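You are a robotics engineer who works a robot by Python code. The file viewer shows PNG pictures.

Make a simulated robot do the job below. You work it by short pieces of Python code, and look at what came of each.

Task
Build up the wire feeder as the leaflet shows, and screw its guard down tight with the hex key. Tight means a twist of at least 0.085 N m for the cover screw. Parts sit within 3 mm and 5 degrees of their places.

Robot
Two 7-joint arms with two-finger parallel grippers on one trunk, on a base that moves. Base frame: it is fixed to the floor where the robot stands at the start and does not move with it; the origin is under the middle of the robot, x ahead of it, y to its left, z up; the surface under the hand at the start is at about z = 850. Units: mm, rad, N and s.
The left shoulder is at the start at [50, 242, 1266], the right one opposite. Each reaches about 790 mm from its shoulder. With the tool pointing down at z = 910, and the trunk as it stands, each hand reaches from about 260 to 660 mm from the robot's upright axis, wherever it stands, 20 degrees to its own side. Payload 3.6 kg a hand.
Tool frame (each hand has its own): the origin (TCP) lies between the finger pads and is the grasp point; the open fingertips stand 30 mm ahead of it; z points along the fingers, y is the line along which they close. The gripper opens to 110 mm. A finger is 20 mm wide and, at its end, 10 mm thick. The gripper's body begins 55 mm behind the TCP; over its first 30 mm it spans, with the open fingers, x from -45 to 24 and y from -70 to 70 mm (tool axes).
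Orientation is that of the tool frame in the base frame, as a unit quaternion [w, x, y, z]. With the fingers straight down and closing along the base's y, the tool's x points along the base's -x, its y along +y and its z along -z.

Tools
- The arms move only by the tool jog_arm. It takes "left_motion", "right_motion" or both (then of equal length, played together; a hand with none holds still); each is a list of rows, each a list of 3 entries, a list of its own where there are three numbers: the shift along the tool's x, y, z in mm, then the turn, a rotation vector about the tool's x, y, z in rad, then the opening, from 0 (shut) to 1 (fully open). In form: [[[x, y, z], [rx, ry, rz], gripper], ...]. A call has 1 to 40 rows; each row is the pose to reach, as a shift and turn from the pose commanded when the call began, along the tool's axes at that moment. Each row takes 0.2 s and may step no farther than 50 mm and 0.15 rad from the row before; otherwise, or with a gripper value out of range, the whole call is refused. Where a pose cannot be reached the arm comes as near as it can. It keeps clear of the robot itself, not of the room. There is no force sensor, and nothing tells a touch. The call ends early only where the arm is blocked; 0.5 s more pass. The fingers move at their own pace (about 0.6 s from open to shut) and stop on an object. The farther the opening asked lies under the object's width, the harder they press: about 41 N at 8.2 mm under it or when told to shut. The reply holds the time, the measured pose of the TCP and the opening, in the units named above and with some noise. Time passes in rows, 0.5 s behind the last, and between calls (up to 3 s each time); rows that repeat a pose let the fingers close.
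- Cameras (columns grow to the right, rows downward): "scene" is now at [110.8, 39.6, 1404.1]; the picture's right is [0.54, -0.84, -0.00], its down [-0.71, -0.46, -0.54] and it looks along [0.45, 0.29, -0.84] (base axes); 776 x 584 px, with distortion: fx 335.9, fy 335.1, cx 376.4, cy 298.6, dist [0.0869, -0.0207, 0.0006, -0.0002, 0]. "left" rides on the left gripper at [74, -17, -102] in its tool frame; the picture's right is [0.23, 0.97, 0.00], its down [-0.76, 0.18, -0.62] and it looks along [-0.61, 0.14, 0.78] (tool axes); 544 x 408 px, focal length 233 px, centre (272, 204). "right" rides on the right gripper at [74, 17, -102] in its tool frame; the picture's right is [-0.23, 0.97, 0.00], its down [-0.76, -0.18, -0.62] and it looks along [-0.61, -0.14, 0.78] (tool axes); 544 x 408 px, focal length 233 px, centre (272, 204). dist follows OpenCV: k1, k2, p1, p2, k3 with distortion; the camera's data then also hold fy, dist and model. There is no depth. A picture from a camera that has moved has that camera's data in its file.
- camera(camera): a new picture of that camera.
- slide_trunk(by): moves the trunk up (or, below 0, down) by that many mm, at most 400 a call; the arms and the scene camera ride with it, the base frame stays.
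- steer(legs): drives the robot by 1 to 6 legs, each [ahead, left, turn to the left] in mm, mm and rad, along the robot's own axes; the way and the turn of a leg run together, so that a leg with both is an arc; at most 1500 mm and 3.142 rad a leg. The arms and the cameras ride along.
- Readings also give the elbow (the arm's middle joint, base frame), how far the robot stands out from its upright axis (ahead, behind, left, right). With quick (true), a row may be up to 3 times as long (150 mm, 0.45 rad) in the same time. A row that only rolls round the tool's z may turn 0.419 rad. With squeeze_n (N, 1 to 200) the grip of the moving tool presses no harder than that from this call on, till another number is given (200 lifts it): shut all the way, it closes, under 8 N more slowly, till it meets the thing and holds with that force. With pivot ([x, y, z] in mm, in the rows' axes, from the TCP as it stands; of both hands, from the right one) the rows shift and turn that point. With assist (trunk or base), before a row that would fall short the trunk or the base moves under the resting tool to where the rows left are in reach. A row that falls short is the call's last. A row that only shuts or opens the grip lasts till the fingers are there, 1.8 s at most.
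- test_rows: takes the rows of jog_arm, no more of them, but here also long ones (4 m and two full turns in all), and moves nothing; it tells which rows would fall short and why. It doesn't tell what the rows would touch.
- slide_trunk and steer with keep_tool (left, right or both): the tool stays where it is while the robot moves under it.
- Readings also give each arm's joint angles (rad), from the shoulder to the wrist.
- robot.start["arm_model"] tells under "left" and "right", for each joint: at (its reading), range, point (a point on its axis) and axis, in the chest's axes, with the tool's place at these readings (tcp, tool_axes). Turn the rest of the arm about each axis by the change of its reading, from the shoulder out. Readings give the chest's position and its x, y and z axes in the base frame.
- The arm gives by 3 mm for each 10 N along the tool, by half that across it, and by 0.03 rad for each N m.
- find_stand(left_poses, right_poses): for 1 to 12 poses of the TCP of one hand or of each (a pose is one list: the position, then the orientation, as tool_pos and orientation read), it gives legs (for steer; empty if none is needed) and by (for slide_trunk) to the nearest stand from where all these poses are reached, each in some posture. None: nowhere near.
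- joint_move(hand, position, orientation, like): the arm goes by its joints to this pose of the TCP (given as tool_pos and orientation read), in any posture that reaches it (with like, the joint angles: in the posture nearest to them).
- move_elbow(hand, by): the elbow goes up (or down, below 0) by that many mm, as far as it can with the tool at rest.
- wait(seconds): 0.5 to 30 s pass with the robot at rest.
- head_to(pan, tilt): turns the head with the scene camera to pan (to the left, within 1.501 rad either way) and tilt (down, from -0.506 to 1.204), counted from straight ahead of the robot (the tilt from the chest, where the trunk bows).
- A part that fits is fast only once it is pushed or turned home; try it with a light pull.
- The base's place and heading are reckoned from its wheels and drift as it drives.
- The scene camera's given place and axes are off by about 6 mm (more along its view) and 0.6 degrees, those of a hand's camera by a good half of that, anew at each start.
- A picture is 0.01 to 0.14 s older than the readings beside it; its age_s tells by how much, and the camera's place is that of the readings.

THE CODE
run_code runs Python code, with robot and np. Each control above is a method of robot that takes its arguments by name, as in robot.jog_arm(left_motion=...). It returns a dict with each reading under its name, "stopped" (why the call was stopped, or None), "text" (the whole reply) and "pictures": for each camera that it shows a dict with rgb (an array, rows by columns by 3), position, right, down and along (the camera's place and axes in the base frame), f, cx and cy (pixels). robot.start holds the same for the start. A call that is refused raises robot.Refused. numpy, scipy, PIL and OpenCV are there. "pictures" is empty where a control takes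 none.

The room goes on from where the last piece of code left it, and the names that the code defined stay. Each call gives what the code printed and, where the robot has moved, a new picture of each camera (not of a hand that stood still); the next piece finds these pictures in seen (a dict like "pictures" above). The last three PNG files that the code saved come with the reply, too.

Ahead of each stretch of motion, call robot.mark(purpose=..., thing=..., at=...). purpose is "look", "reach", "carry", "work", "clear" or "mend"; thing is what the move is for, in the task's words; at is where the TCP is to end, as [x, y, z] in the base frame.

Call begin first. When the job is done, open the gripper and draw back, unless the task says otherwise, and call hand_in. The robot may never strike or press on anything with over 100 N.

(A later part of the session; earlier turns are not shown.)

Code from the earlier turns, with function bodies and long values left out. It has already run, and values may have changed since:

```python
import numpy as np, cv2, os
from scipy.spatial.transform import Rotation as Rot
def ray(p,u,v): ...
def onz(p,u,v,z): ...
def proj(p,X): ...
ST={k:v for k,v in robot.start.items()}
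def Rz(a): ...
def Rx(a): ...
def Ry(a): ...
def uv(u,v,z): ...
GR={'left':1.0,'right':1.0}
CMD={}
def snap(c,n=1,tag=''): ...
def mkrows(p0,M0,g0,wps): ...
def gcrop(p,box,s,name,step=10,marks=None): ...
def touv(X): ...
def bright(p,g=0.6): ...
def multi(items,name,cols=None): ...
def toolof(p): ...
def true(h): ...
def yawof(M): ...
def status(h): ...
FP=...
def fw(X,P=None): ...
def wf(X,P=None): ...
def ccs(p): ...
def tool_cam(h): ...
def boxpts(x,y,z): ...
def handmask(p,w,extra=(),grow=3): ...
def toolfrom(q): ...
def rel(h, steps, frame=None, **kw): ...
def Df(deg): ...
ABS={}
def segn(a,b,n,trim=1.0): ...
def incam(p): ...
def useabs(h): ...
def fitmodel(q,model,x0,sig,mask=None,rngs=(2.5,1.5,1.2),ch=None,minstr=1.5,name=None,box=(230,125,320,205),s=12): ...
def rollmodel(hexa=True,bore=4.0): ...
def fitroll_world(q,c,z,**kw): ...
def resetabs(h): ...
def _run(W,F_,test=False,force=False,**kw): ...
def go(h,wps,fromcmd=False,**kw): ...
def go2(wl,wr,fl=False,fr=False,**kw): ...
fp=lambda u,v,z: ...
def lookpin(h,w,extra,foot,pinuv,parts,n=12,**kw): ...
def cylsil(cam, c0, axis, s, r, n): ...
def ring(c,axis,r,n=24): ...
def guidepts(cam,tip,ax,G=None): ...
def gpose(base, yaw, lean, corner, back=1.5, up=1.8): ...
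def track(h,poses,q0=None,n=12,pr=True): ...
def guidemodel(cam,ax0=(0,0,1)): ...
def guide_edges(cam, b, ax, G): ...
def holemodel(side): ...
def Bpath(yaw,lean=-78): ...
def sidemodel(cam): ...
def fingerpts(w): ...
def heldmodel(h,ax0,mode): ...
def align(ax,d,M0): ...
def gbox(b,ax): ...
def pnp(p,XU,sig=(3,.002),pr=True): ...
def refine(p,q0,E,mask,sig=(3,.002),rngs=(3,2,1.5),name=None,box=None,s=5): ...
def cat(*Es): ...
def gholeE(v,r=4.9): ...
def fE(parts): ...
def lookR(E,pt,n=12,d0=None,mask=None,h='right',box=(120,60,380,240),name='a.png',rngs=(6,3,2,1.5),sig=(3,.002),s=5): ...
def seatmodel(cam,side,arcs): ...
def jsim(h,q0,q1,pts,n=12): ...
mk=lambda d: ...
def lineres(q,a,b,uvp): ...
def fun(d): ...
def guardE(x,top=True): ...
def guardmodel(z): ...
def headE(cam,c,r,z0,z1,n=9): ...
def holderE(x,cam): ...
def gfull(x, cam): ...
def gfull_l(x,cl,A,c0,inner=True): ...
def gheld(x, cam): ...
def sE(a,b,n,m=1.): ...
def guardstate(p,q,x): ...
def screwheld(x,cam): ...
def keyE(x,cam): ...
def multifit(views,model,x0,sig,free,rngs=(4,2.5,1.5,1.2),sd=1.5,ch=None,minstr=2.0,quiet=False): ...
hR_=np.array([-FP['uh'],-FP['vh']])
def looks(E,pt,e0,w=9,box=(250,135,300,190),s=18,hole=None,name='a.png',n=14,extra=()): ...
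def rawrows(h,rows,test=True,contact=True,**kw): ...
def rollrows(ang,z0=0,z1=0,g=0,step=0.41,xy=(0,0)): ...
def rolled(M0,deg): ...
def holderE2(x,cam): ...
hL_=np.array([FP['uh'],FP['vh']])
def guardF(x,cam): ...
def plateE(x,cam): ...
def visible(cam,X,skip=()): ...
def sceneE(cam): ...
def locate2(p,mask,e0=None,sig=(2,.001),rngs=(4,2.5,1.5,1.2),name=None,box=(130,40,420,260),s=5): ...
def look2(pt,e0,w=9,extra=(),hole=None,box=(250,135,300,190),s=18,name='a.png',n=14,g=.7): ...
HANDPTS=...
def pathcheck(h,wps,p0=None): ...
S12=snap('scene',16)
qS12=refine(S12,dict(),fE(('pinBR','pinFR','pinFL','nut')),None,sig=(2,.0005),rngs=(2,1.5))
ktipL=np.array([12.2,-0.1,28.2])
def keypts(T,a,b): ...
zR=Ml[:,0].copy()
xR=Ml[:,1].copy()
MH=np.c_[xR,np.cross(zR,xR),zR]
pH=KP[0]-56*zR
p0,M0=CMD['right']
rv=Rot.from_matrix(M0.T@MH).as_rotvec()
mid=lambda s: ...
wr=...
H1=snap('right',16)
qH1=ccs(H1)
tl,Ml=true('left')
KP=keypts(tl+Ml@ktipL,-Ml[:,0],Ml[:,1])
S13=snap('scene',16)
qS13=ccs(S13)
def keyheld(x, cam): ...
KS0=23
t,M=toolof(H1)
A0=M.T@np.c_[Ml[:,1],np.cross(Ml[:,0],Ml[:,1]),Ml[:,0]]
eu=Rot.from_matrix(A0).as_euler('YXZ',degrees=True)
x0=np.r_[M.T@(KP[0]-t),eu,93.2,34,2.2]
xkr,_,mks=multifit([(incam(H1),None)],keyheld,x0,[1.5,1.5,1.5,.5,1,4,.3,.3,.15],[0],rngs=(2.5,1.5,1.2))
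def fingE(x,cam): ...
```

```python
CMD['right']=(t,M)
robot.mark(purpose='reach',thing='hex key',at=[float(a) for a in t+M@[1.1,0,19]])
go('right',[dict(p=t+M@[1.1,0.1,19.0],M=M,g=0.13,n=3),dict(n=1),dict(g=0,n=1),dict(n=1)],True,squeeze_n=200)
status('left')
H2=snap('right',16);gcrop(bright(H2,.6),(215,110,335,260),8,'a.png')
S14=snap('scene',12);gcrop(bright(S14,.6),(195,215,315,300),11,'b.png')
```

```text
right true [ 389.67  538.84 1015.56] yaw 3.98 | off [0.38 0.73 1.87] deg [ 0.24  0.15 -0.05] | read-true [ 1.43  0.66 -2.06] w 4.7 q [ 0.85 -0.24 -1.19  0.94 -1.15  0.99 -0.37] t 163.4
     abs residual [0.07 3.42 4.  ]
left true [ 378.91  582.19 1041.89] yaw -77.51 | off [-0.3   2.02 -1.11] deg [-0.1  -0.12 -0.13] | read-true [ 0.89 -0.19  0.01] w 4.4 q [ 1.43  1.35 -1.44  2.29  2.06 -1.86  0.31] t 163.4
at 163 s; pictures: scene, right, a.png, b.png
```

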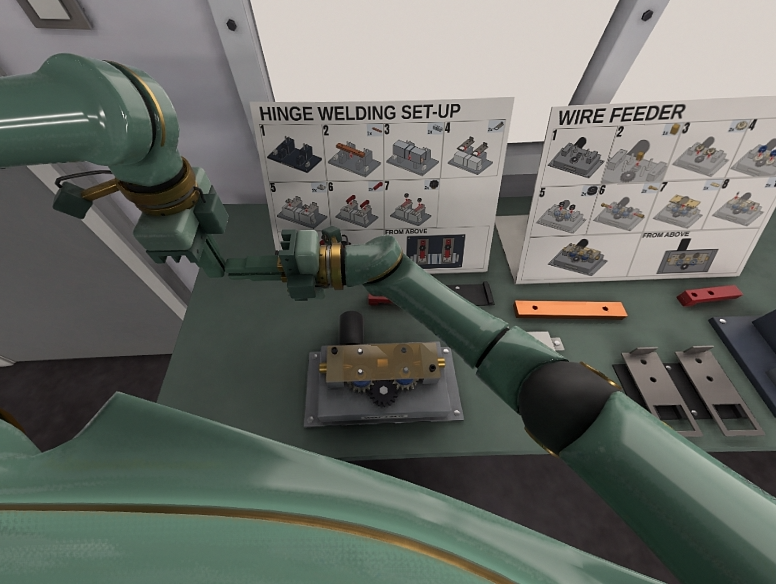

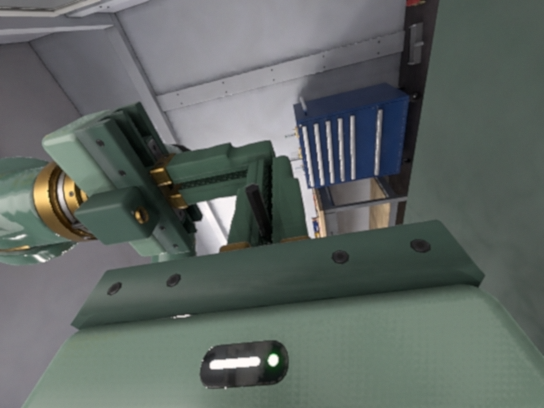

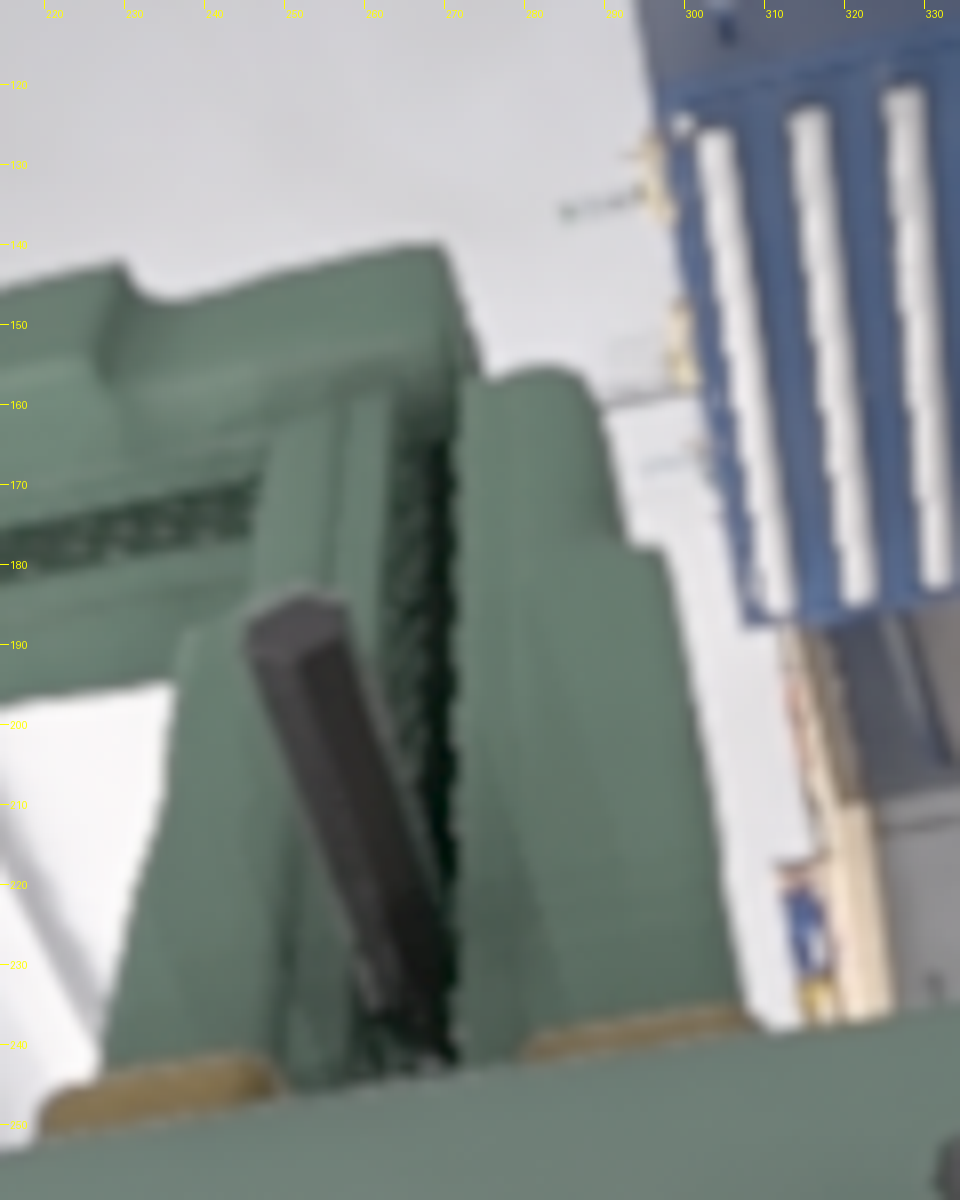

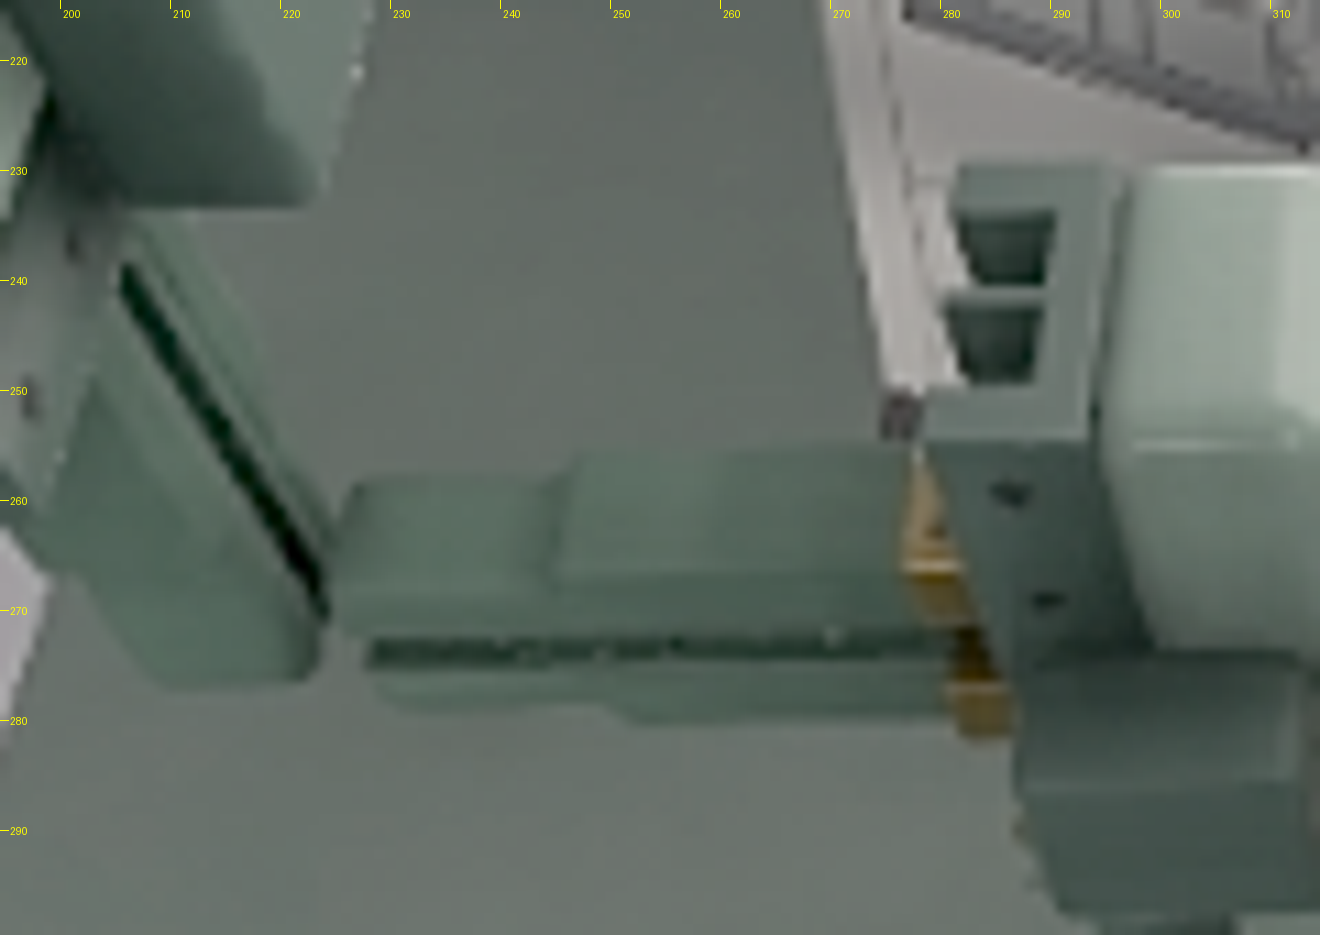

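```python
UU=Rz(FP['a'])@[1,0,0];ktip=np.array([-0.2,-0.45,55.8])
def Ksw(tilt,yaw): return Rot.from_rotvec(UU*np.radians(tilt)).as_matrix()@Df(yaw)
HAND=dict(L=true('left'),R=true('right'),Rcmd=CMD['right'],Rabs=ABS['right'],Labs=ABS['left'],qR=np.array(ST['right_joint angles']))
useabs('right');p0,M0=CMD['right'];Y0=11;tgt=fw([*hL_,929.1+5])-Df(Y0)@ktip
wr=[dict(n=2),dict(p=p0-M0[:,2]*42,n=2),dict(p=uv(470,362,1022),M=Ksw(62,-128),n=7),dict(p=uv(432,335,1018),M=Ksw(30,-62),n=9),dict(p=tgt+[0,0,12],M=Ksw(2,3),n=9),dict(p=tgt,M=Df(Y0),n=2)]
wl=[dict(g=0.2,n=1)]
track('right',[(w['p'],w.get('M',M0)) for w in wr[1:]]);pathcheck('right',wr)
go2(wl,wr,True,True,test=True)
```

```text
q [ 0.85 -0.12 -1.19  1.07 -1.15  1.01 -0.32] e 0.000 elbow [ 267.   32. 1050.] wrist [ 498.  204. 1015.]
  q [ 1.15  0.07 -1.44  1.5  -1.58  0.86 -0.42] e 0.000 elbow [ 299.  -40. 1114.] wrist [ 469.  194. 1111.]
  q [ 1.56  0.   -1.73  1.68 -1.84  1.07 -1.05] e 0.000 elbow [ 340.  -31. 1228.] wrist [ 431.  240. 1183.]
  q [ 1.83 -0.27 -1.94  1.61 -1.78  1.32 -2.09] e 0.000 elbow [ 349.   53. 1303.] wrist [ 404.  315. 1192.]
  q [ 1.82 -0.31 -1.97  1.58 -1.77  1.33 -2.23] e 0.000 elbow [ 349.   64. 1300.] wrist [ 404.  321. 1180.]
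1 tcp [ 500.  436. 1014.] low [475. 381. 954.] leaflet gap 65 vmax 466
2 tcp [ 500.  436. 1014.] low [475. 381. 954.] leaflet gap 65 vmax 466
3 tcp [ 500.  415. 1014.] low [475. 360. 954.] leaflet gap 65 vmax 445
4 tcp [ 500.  394. 1014.] low [475. 339. 954.] leaflet gap 66 vmax 424
5 tcp [ 495.  389. 1015.] low [480. 330. 957.] leaflet gap 73 vmax 421
6 tcp [ 491.  385. 1016.] low [485. 321. 960.] leaflet gap 83 vmax 418
7 tcp [ 487.  380. 1017.] low [490. 313. 966.] leaflet gap 95 vmax 415
8 tcp [ 483.  376. 1019.] low [494. 305. 972.] leaflet gap 109 vmax 411
9 tcp [ 478.  371. 1020.] low [498. 299. 980.] leaflet gap 125 vmax 408
10 tcp [ 474.  367. 1021.] low [483. 384. 986.] leaflet gap 142 vmax 404
11 tcp [ 470.  362. 1022.] low [483. 378. 988.] leaflet gap 152 vmax 399
12 tcp [ 466.  359. 1022.] low [480. 374. 988.] leaflet gap 157 vmax 395
13 tcp [ 462.  356. 1021.] low [478. 371. 988.] leaflet gap 162 vmax 391
14 tcp [ 457.  353. 1021.] low [475. 367. 988.] leaflet gap 164 vmax 386
15 tcp [ 453.  350. 1020.] low [473. 364. 989.] leaflet gap 167 vmax 380
16 tcp [ 449.  347. 1020.] low [470. 361. 990.] leaflet gap 172 vmax 376
17 tcp [ 445.  344. 1019.] low [420. 353. 990.] leaflet gap 177 vmax 374
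18 tcp [ 440.  341. 1019.] low [418. 346. 987.] leaflet gap 184 vmax 378
19 tcp [ 436.  338. 1018.] low [416. 339. 984.] leaflet gap 192 vmax 383
20 tcp [ 432.  335. 1018.] low [415. 333. 982.] leaflet gap 196 vmax 387
21 tcp [ 429.  333. 1016.] low [414. 328. 980.] leaflet gap 199 vmax 390
22 tcp [ 426.  332. 1014.] low [413. 323. 978.] leaflet gap 202 vmax 391
23 tcp [ 423.  330. 1013.] low [413. 318. 976.] leaflet gap 206 vmax 390
24 tcp [ 419.  329. 1011.] low [412. 314. 975.] leaflet gap 209 vmax 388
25 tcp [ 416.  327. 1009.] low [413. 310. 974.] leaflet gap 212 vmax 385
26 tcp [ 413.  326. 1007.] low [413. 306. 973.] leaflet gap 216 vmax 380
27 tcp [ 410.  324. 1005.] low [413. 303. 972.] leaflet gap 219 vmax 380
28 tcp [ 407.  323. 1004.] low [414. 301. 971.] leaflet gap 222 vmax 380
29 tcp [ 404.  321. 1002.] low [395. 298. 971.] leaflet gap 223 vmax 380
30 tcp [404. 321. 996.] low [396. 297. 965.] leaflet gap 218 vmax 383
31 tcp [404. 321. 990.] low [418. 300. 960.] leaflet gap 214 vmax 385
[1, 31] right hand would fall short: row 29, 30, 31 (row 29: the arm would meet the robot's body; short by 1.0 mm and 1.763 rad; another posture of the arm reaches the last pose; with assist the robot looks for a place from which the rows are in reach)
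at 163 s; pictures: scene
```

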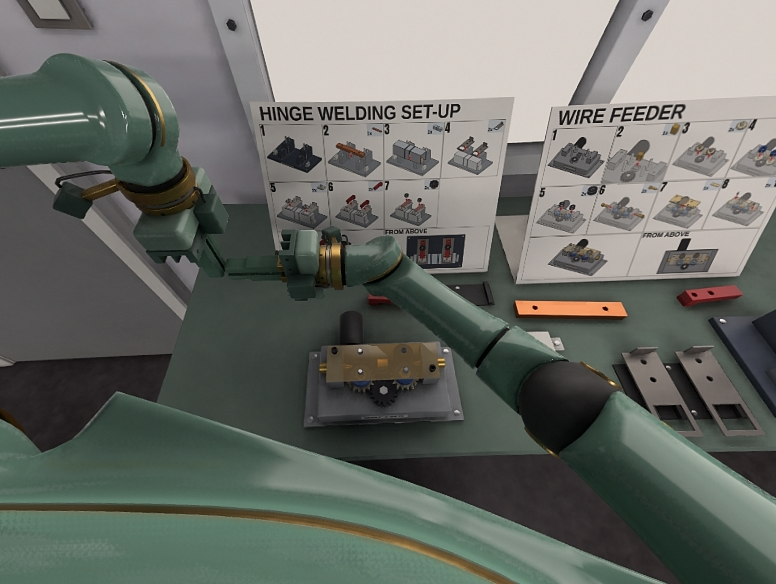

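```python
def trial(hole,yaw1,rolls):
    tg=fw([*hole,929.1+2])-Df(yaw1)@ktip
    W=[dict(p=p0-M0[:,2]*42,n=1),dict(p=uv(470,362,1022),M=Ksw(62,-150),n=1),dict(p=tg+[0,0,20],M=Ksw(5,yaw1),n=3),dict(p=tg,M=Df(yaw1),n=1)];y=yaw1
    for y2 in rolls:
        for yy in np.linspace(y,y2,int(np.ceil(abs(y2-y)/30))+1)[1:]: W.append(dict(M=Df(yy),n=1,yy=yy))
        y=y2
    rows,_=mkrows(p0,M0,0,W);r=robot.test_rows(right_motion=rows);print([round(w['yy']) for w in W if 'yy' in w][:40],'\n ',r['text'][:330])
trial(hL_,-100,[50]);trial(hL_,-100,[-10,-310]);trial(hR_,-100,[50]);trial(hR_,-100,[20,-310])
```

```text
[-70, -40, -10, 20, 50] 
  every row is in reach
[-70, -40, -10, -40, -70, -100, -130, -160, -190, -220, -250, -280, -310] 
  every row is in reach
[-70, -40, -10, 20, 50] 
  every row is in reach
[-70, -40, -10, 20, -10, -40, -70, -100, -130, -160, -190, -220, -250, -280, -310] 
  every row is in reach
at 163 s; pictures: scene
```

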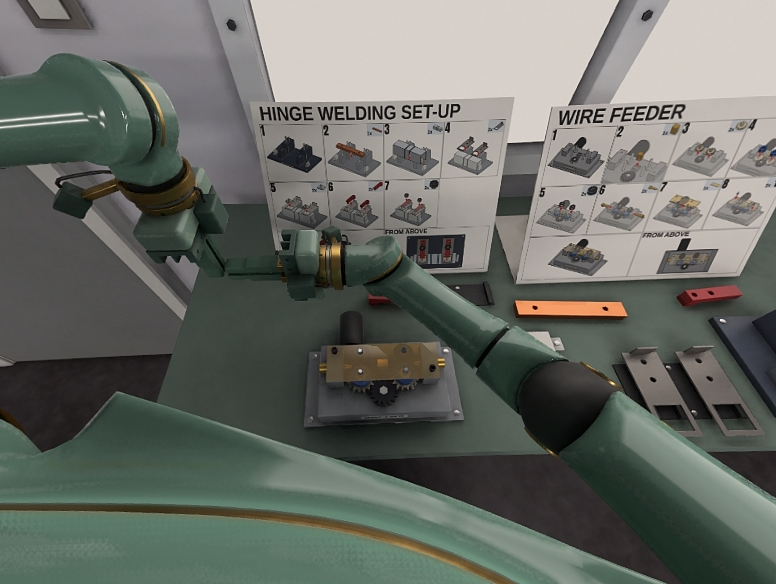

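```python
_mk0=mkrows
def mkrows(p0,M0,g0,wps):
    rows,end=_mk0(p0,M0,g0,wps);prev=np.zeros(3)
    for r in rows:
        v=np.array(r[1]);a=np.linalg.norm(v)
        if a>1e-6:
            v2=v/a*(a-2*np.pi)
            if np.linalg.norm(v2-prev)<np.linalg.norm(v-prev): v=v2
        r[1]=[float(x) for x in v];prev=v
    return rows,end
go2(wl,wr,True,True,test=True)
trial(hL_,-100,[50,-310]);trial(hR_,-100,[50,-310])
rows,_=mkrows(p0,M0,0,wr);print(np.round([np.linalg.norm(np.array(rows[i][1])-rows[i-1][1]) for i in range(1,len(rows))],3))
```

```text
[1, 31] every row is in reach
[-70, -40, -10, 20, 50, 20, -10, -40, -70, -100, -130, -160, -190, -220, -250, -280, -310] 
  every row is in reach
[-70, -40, -10, 20, 50, 20, -10, -40, -70, -100, -130, -160, -190, -220, -250, -280, -310] 
  every row is in reach
[0.   0.   0.   0.15 0.15 0.15 0.15 0.15 0.15 0.15 0.14 0.14 0.14 0.14 0.14 0.14 0.14 0.14 0.14 0.15 0.15 0.15 0.16 0.16 0.16 0.16 0.16 0.17 0.1  0.1 ]
at 163 s; pictures: scene
```

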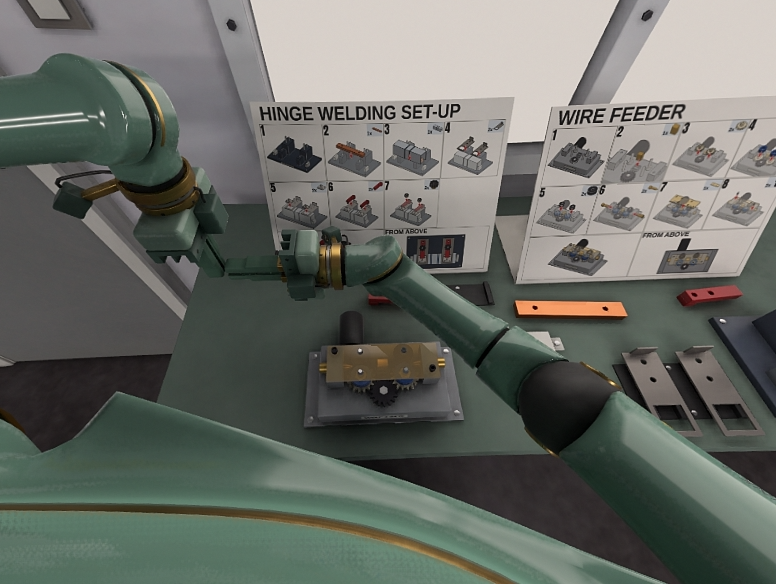

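```python
Y0=15;tgt=fw([*hL_,929.1+5])-Df(Y0)@ktip
wr=[dict(n=2),dict(p=p0-M0[:,2]*42,n=2),dict(p=uv(470,362,1022),M=Ksw(62,-128),n=8),dict(p=uv(432,335,1018),M=Ksw(30,-62),n=9),dict(p=tgt+[0,0,12],M=Ksw(2,3),n=11),dict(p=tgt,M=Df(Y0),n=2)]
robot.mark(purpose='carry',thing='hex key',at=[float(a) for a in tgt])
go2(wl,wr,True,True)
T1=snap('right',20);KBOX=[boxpts((-3,3),(-3,3),(30,57)),boxpts((0,36),(-3,3),(-41,-34))]
qT1=locate2(T1,handmask(T1,5,KBOX,grow=2),name='a.png',box=(120,0,420,250),s=4)
t,M=toolfrom(qT1);print('tip',wf(t+M@ktip),'yaw %.2f'%(yawof(M)-np.degrees(FP['a'])),'lean',np.degrees(Rz(-FP['a'])@M[:,2])[:2])
gcrop(bright(T1,.6),(250,125,295,170),22,'b.png',marks=np.r_[proj(qT1,ring(fw([*hL_,929.1]),[0,0,1],4.35)[0]),proj(tool_cam('right'),ring(ktip,[0,0,1],2.2,12)[0])])
```

```text
left true [ 378.66  582.5  1042.14] yaw -77.55 | off [-0.55  2.33 -0.86] deg [-0.03 -0.01 -0.17] | read-true [ 1.14 -0.   -0.64] w 22.3 q [ 1.42  1.34 -1.44  2.29  2.06 -1.86  0.3 ] t 170.9
     abs residual [-1.57 -0.98  0.33]
right true [322.77 403.25 988.42] yaw 27.77 | off [ 1.75 -0.64 -1.48] deg [-0.06 -0.27  0.15] | read-true [ 1.73  0.55 -0.22] w 4.6 q [ 1.83 -0.31 -1.98  1.58 -1.76  1.31 -2.3 ] t 170.9
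     abs residual [0.62 1.24 1.4 ]
locate2 n 122 62 med 0.21 [-1.19 -0.55  1.55] [0.02 0.   0.02] sd [0.18 0.19 0.16]
tip [ 17.61  71.68 934.18] yaw 15.17 lean [ 0.25 -0.09]
at 171 s; pictures: scene, right, left, a.png, b.png
```

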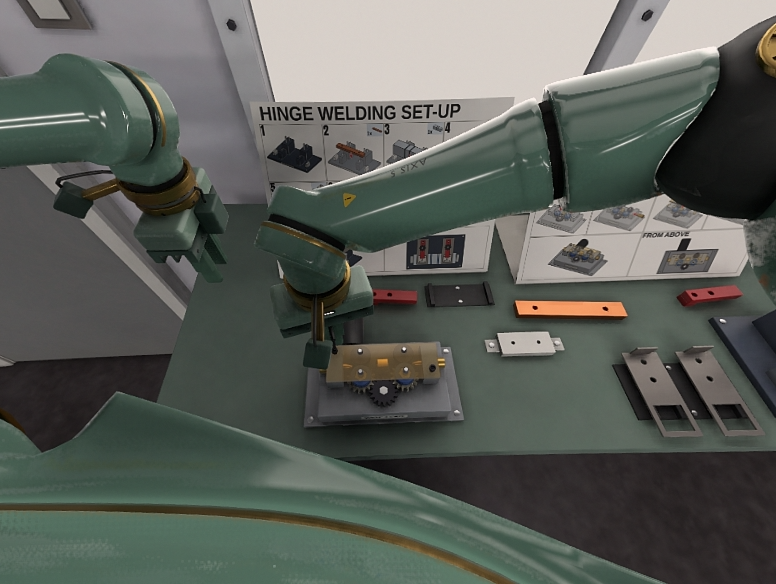

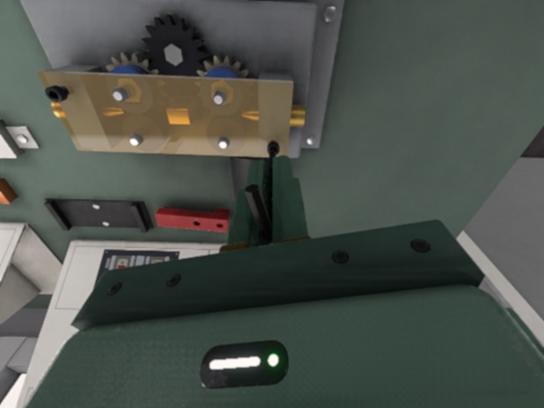

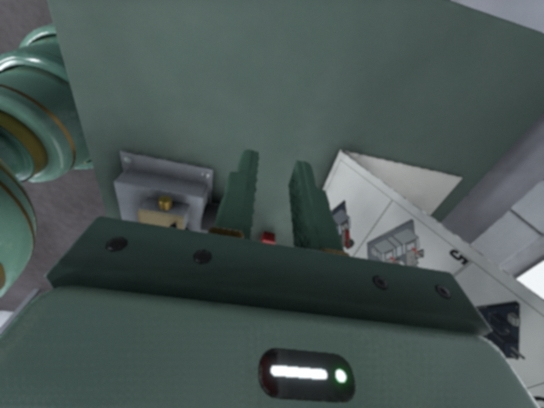

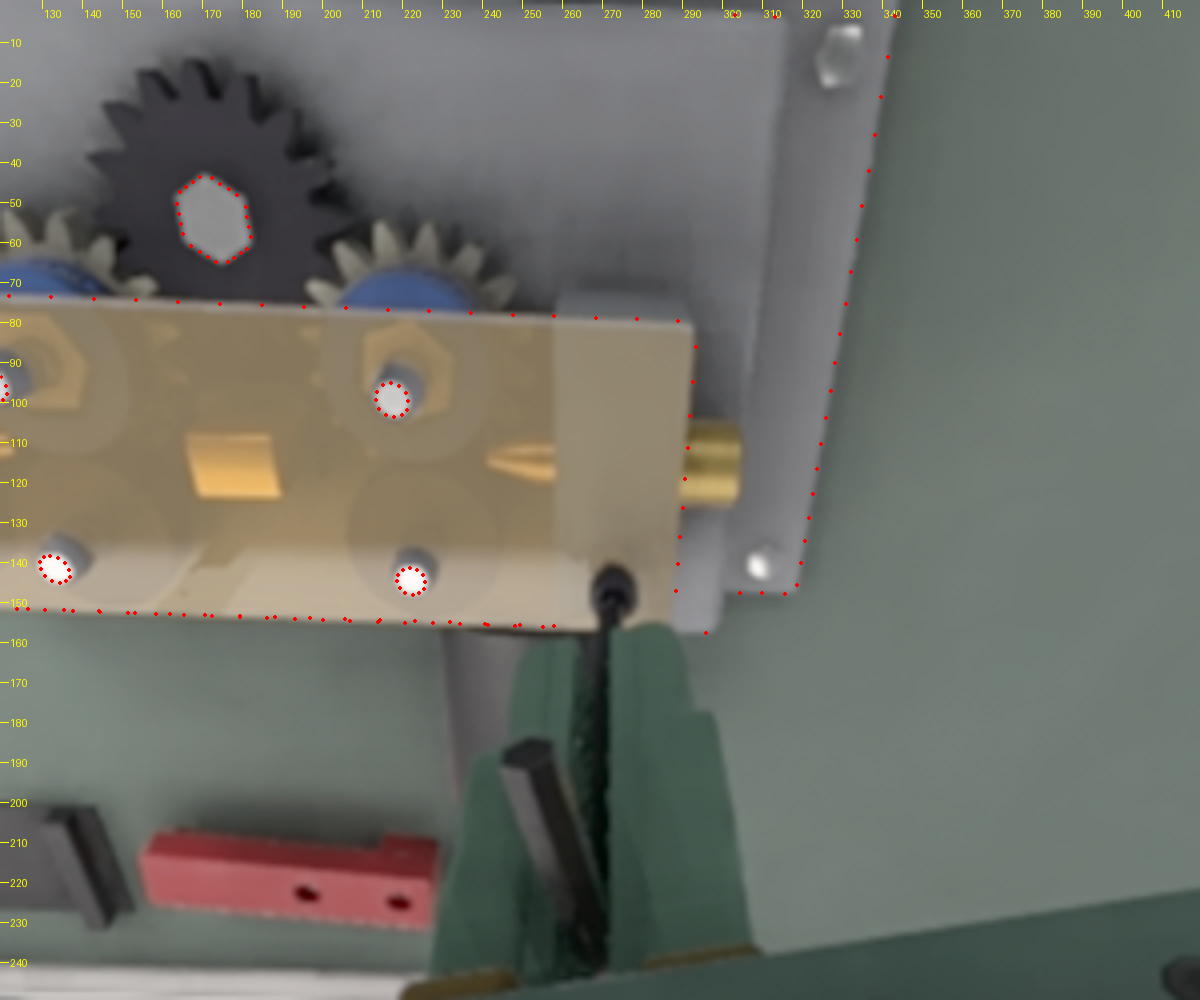

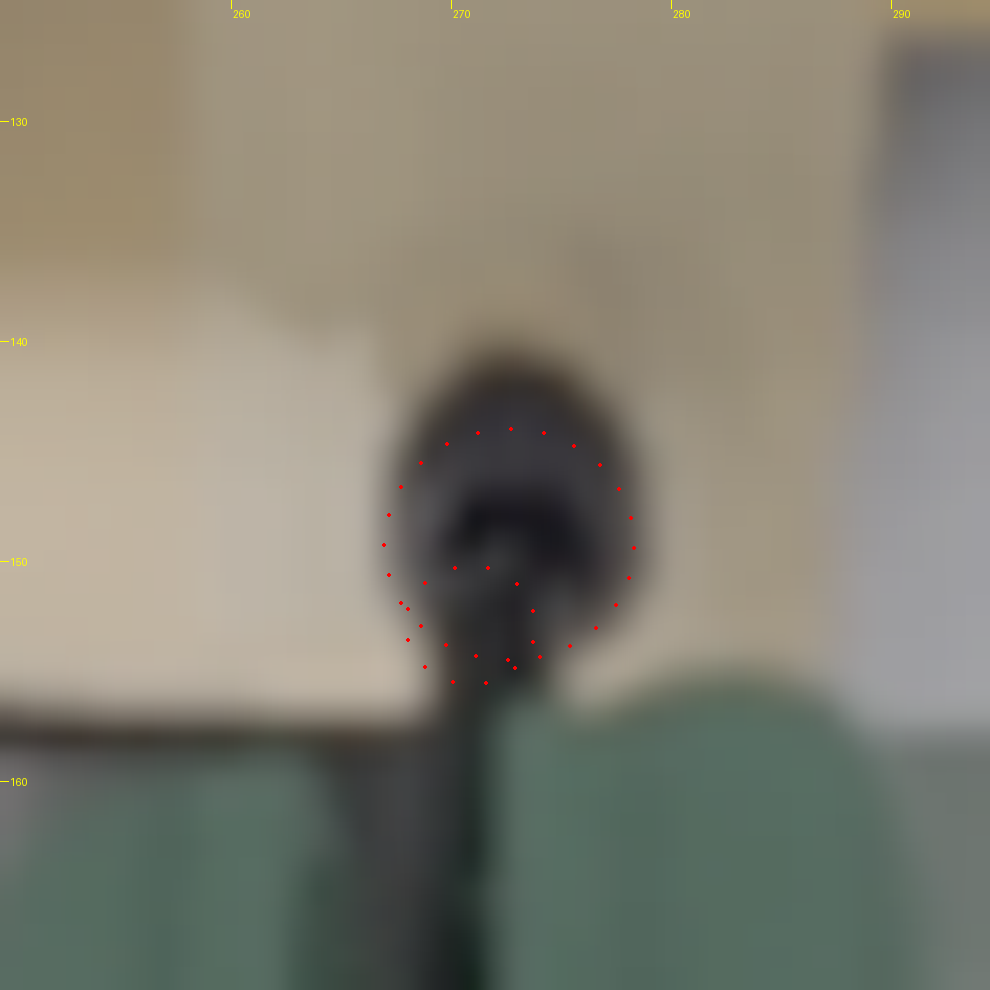

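```python
T1=snap('right',40);qT1=locate2(T1,handmask(T1,5,KBOX,grow=2),qT1['e'])
def stretch(p,lo,hi):
    q=dict(p);q['rgb']=np.clip((p['rgb'].astype(float)-lo)/(hi-lo)*255,0,255).astype(np.uint8);return q
gcrop(stretch(T1,5,75),(258,135,288,170),30,'a.png',marks=proj(tool_cam('right'),ring(ktip,[0,0,1],2.2,12)[0]))
S15=snap('scene',30);qS15=locate2(S15,None,sig=(2,.0005),rngs=(2,1.5));t,M=toolfrom(qT1)
gcrop(bright(S15,.6),(315,325,355,365),24,'b.png',marks=proj(qS15,np.r_[[t+M@ktip,t+M@(ktip-[0,0,10]),t+M@(ktip-[0,0,20])],ring(fw([*hL_,929.1]),[0,0,1],4.35,12)[0]]))
LT1=snap('left',30);qLT1=locate2(LT1,handmask(LT1,22),sig=(2,.001))
gcrop(bright(LT1,.7),(155,205,195,240),24,'c.png',marks=proj(qLT1,np.r_[[t+M@ktip],ring(fw([*hL_,929.1]),[0,0,1],4.35,12)[0]]))
print(T1['rgb'][144:160,266:279,1])
```

```text
locate2 n 122 60 med 0.19 [-1.18 -0.55  1.55] [0.02 0.   0.02] sd [0.18 0.19 0.16]
locate2 n 180 59 med 0.18 [-0.4  -0.18  1.19] [-0.   -0.01  0.02] sd [0.31 0.29 0.46]
locate2 n 36 15 med 0.14 [ 1.47 -0.72 -0.85] [-0.    0.01  0.02] sd [0.48 0.69 0.77]
[[132 112  69  30  19  18  18  20  18  18  19  30  61]
 [129  97  51  23  22  21  20  21  20  20  21  23  48]
 [130  89  43  27  25  21  19  19  18  19  22  23  41]
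 [131  86  45  36  25  13  11  11  10  13  21  25  40]
 [132  86  49  38  20   5   5   6   5   7  16  25  40]
 [131  87  51  33  13   6  12  10   6   6  11  23  39]
 [131  91  53  31  18  16  20  14   8   8  12  22  40]
 [132  99  62  37  26  20  16  12  14  17  16  26  47]
 [135 115  77  40  23  16  12  11  18  27  27  37  65]
 [138 129  98  52  21  14  13  11  21  34  42  59  88]
 [141 139 116  68  25  15  14  12  23  47  71  94 113]
 [145 144 126  76  27  16  15  13  26  64 100 116 116]
 [134 133 117  71  26  16  18  26  38  68  98 100  87]
 [ 83  83  73  44  21  16  28  46  55  63  73  70  60]
 [ 30  31  30  23  19  18  34  56  62  61  60  58  57]
 [ 21  24  25  22  19  18  36  58  63  61  60  59  59]]
at 171 s; pictures: a.png, b.png, c.png
```

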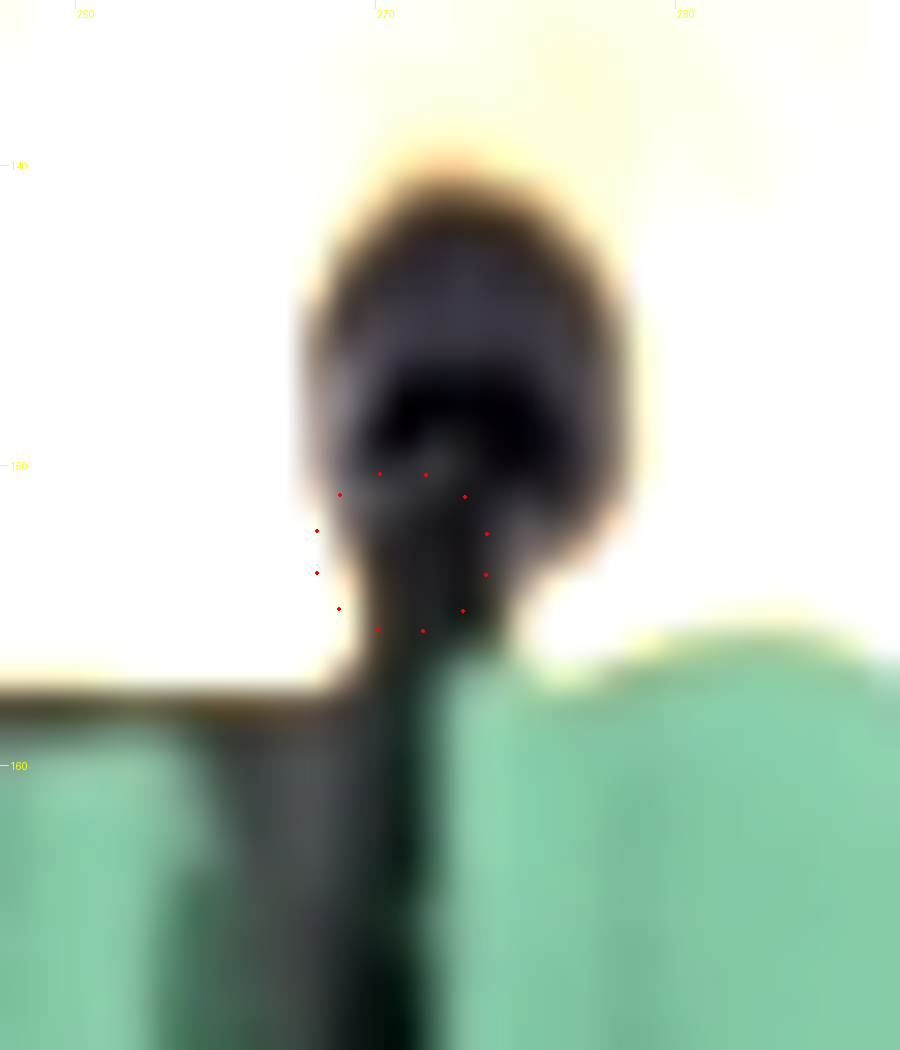

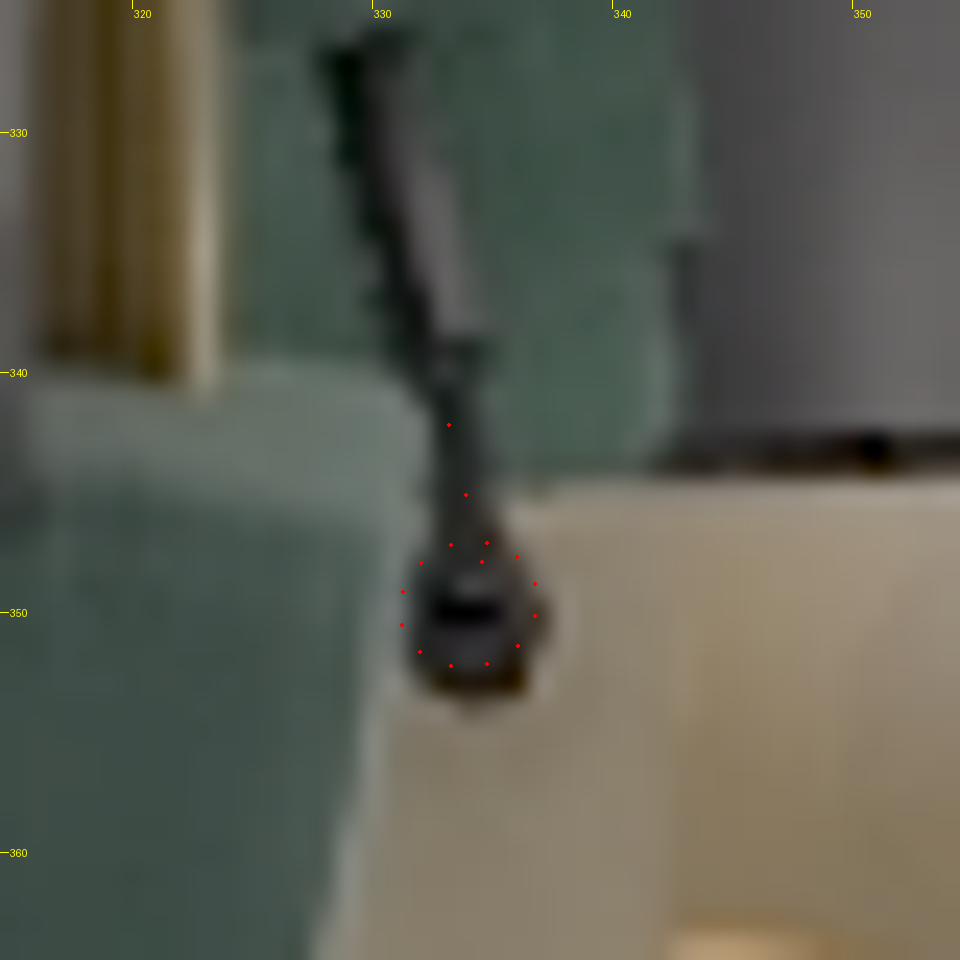

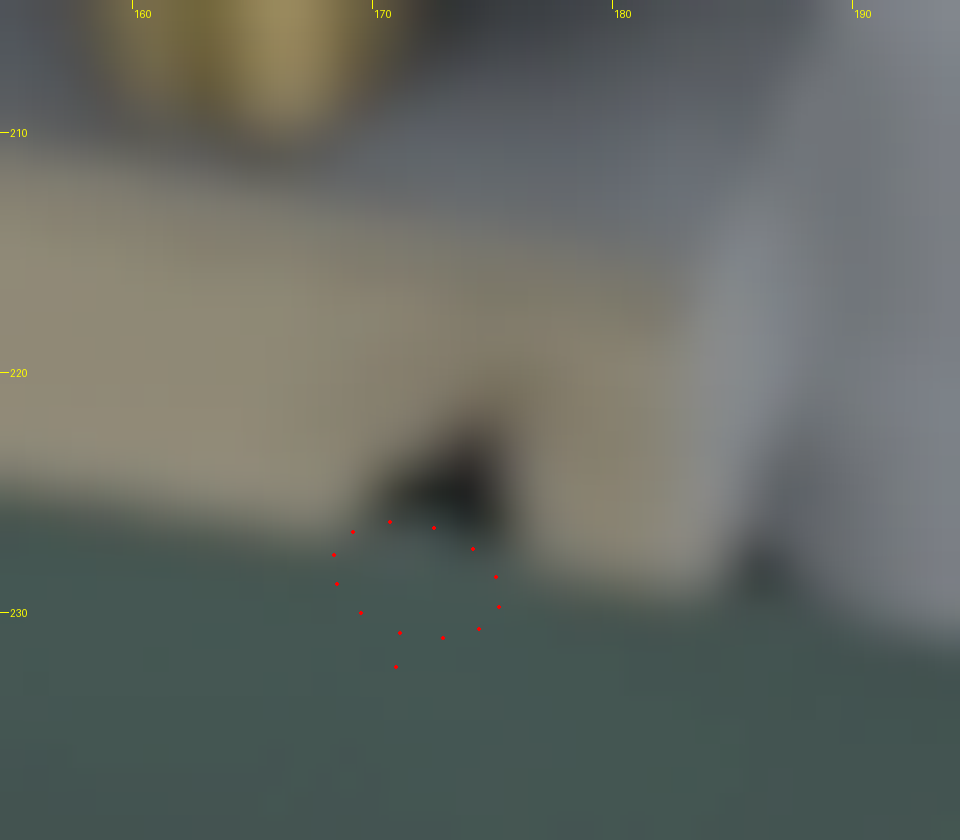

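```python
tc=tool_cam('right');o_,d_=ray(tc,272.0,151.9);ktip=o_+d_*(56.3-o_[2])/d_[2];print('ktip',ktip)
sockL=wf(onz(qT1,273.0,149.2,929.1));print('socket',sockL)
t,M=toolfrom(qT1);CMD['right']=(t,M);d=np.r_[sockL[:2],929.1]-wf(t+M@ktip);print(d)
robot.mark(purpose='work',thing='left screw with the hex key',at=[float(a) for a in t+Rz(FP['a'])@d])
rel('right',[dict(d=d*[1,1,.5],n=1),dict(d=d+[0,0,-1.8],n=2)])
def lookK(e0=None,n=16,name='a.png',hole=None):
    p=snap('right',n);q=locate2(p,handmask(p,5,KBOX,grow=2),e0);t,M=toolfrom(q);tip=wf(t+M@ktip);c=wf(CMD['right'][0]+CMD['right'][1]@ktip)
    print('TIP',tip,'cmd',c,'diff',tip-c,'yaw %.2f'%(yawof(M)-np.degrees(FP['a'])),'yaw lag %.2f'%np.degrees(Rot.from_matrix(M.T@CMD['right'][1]).as_rotvec()[2]),'lean',np.degrees(Rz(-FP['a'])@M[:,2])[:2])
    if name: multi([(bright(p,.6),(252,132,292,172),18),(stretch(p,5,75),(252,132,292,172),18)],name)
    return p,q
T2,qT2=lookK(qT1['e'])
```

```text
ktip [ 0.2  0.5 56.3]
socket [ 16.96  73.24 929.1 ]
[-0.03  0.75 -4.57]
right true [322.34 405.26 989.61] yaw 27.58 | off [0.96 1.76 6.01] deg [ 0.06 -0.12 -0.2 ] | read-true [ 1.06  1.04 -0.31] w 4.6 q [ 1.83 -0.32 -1.98  1.57 -1.76  1.31 -2.3 ] t 171.7
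     abs residual [0.39 2.5  8.95]
locate2 n 120 60 med 0.21 [-0.85 -1.85  0.3 ] [0.01 0.02 0.06] sd [0.18 0.2  0.16]
TIP [ 17.12  73.29 933.58] cmd [ 16.96  73.24 927.3 ] diff [0.16 0.06 6.28] yaw 15.02 yaw lag -0.15 lean [ 0.36 -0.04]
at 172 s; pictures: scene, a.png
```

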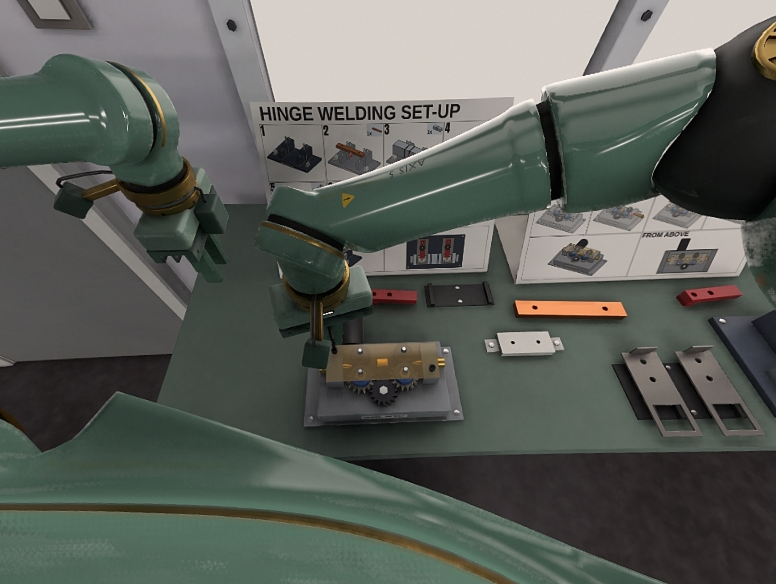

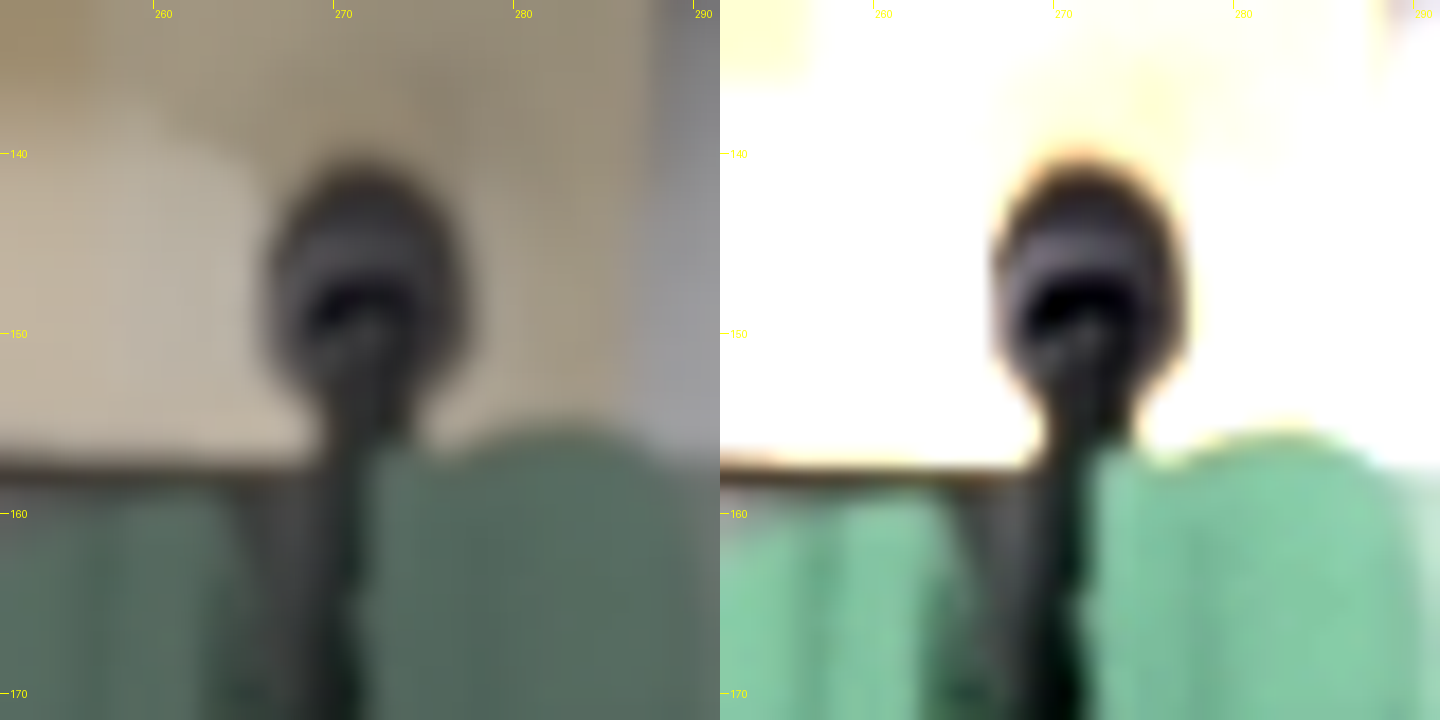

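```python
def headF(x,cam): return headE(cam,fw([x[0],x[1],0]),x[2],x[3]-x[4],x[3],n=9)
xhR,_,mks=multifit([(qT1,None)],headF,[-17.07,-72.98,4.35,929,5.7],[.2,.2,.2,3,.5],[0],rngs=(2.5,1.5,1.2))
gcrop(bright(T1,.6),(35,75,80,115),20,'a.png',marks=np.r_[mks[0],proj(qT1,ring(fw([*hR_,920]),[0,0,1],3.3,12)[0])])
def shortE(x,cam):
    e=np.array(x[:3]);b=Ry(np.radians(x[3]))@[1,0,0];X=cylsil(cam,e-b*24,b,np.linspace(0,22,12),[x[4]]*12,0);E=[(X,np.tile(b,(len(X),1)))]
    X,Dv=ring(e,b,x[4]*.97,16);k=((X-e)@(cam-e))<0;E.append((X[k],Dv[k]));return cat(*E)
for y0 in (-0.45,0.2):
    xse,_,mks=multifit([(incam(T2),None)],shortE,[34,y0,-37,0,2.2],[3,.05,4,1,.1],[0],rngs=(3,2,1.5))
gcrop(bright(T2,.55),(235,175,285,250),14,'b.png',marks=mks[0])
```

```text
x [-17.03 -72.97   4.54 930.33   5.65] sd [0.16 0.2  0.08 0.47 0.33]
cam shifts [[-0.06, -0.03, -0.01]] n [16]
x [ 33.16  -0.44 -35.58  -0.12   2.44] sd [0.64 0.05 0.92 0.86 0.04]
cam shifts [[0.01, -0.23, -0.01]] n [28]
x [ 32.86   0.21 -37.52  -0.37   2.36] sd [0.62 0.05 0.92 0.85 0.04]
cam shifts [[0.01, -0.14, 0.0]] n [30]
at 172 s; pictures: a.png, b.png
```

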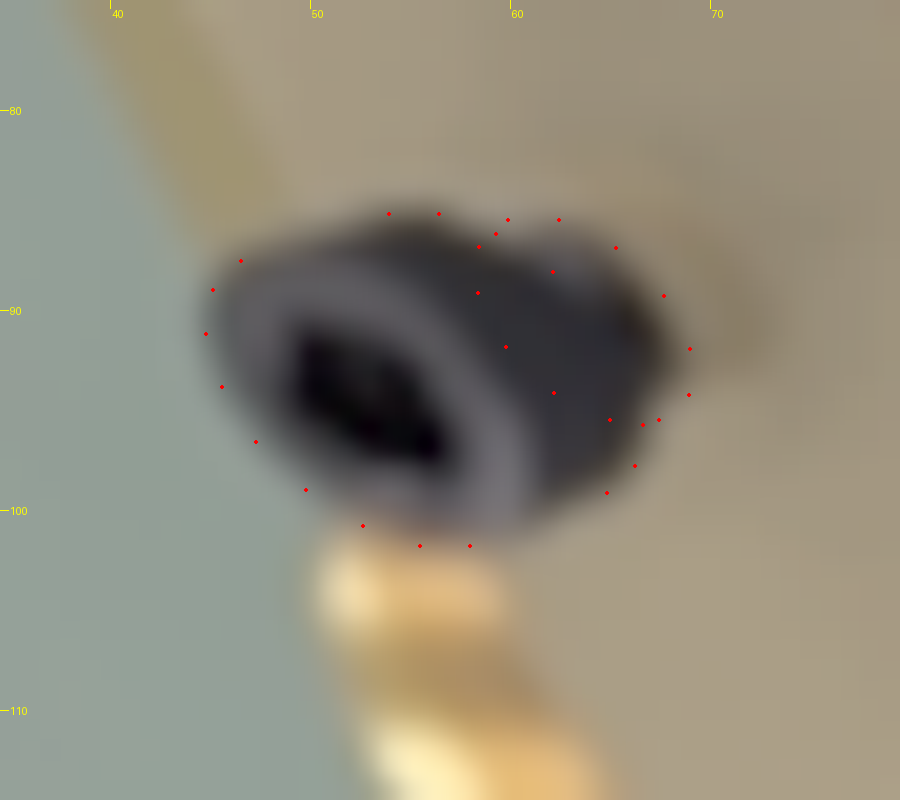

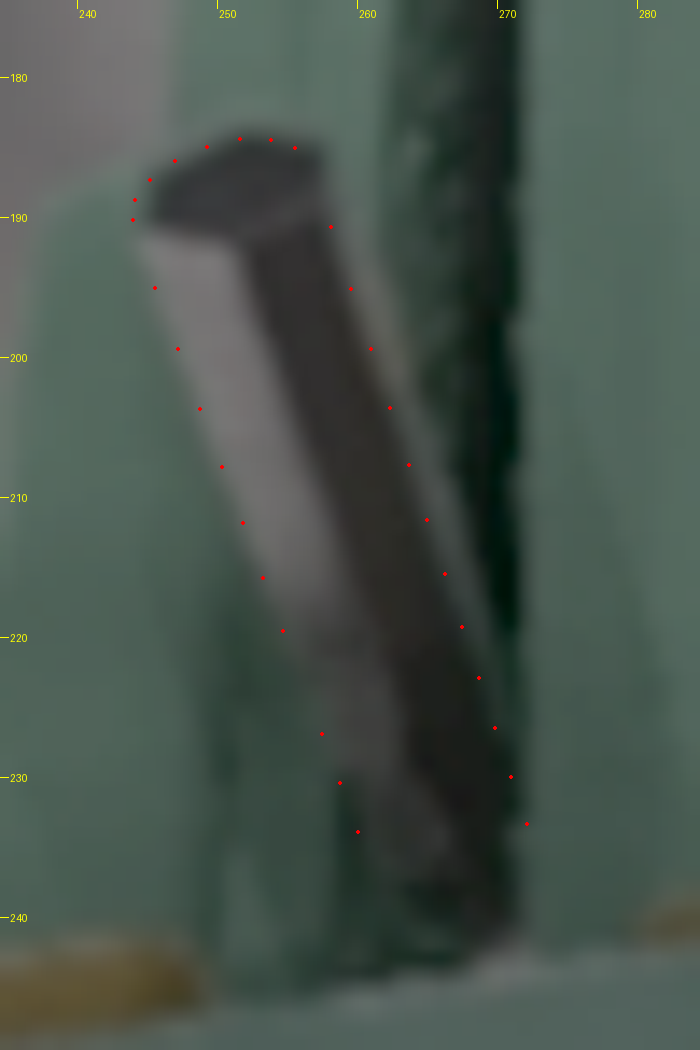

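```python
ktip=o_+d_*(59.3-o_[2])/d_[2];ecc=np.array([ktip[0],ktip[1]+0.3,0]);print(ktip)
def krow(ang,dz,dxy=(0,0),g=0):
    s=np.r_[dxy,dz]+ecc-Rz(ang)@ecc;return [[float(a) for a in s],[0.,0.,float(ang)],g]
rows=[krow(0,-5.2),krow(0,-5.2,(2.1,-0.1)),krow(0,-4.2,(2.1,-0.1))]+[krow(a,-4.0,(2.1,-0.1)) for a in np.arange(1,9)*0.145]
r=rawrows('right',rows)
T3,qT3=lookK(qT2['e'])
```

```text
[-1.22  0.17 59.3 ]
!! right joints allow a turn about the tool's z of: [4.538, -1.745]
right true [320.81 403.74 987.7 ] yaw -38.80 | off [ 1.64 -0.07  0.11] deg [ 0.21 -0.19 -0.12] | read-true [-1.21  1.46  0.6 ] w 4.6 q [ 1.78 -0.29 -1.93  1.59 -1.86  1.39 -1.14] t 174.3
locate2 n 114 35 med 0.19 [-1.79  0.84  1.58] [0.   0.01 0.11] sd [0.22 0.23 0.2 ]
TIP [ 16.46  73.77 929.98] cmd [ 16.09  72.74 928.3 ] diff [0.37 1.03 1.68] yaw -51.31 yaw lag -0.01 lean [0.47 0.07]
at 174 s; pictures: scene, right, a.png
```

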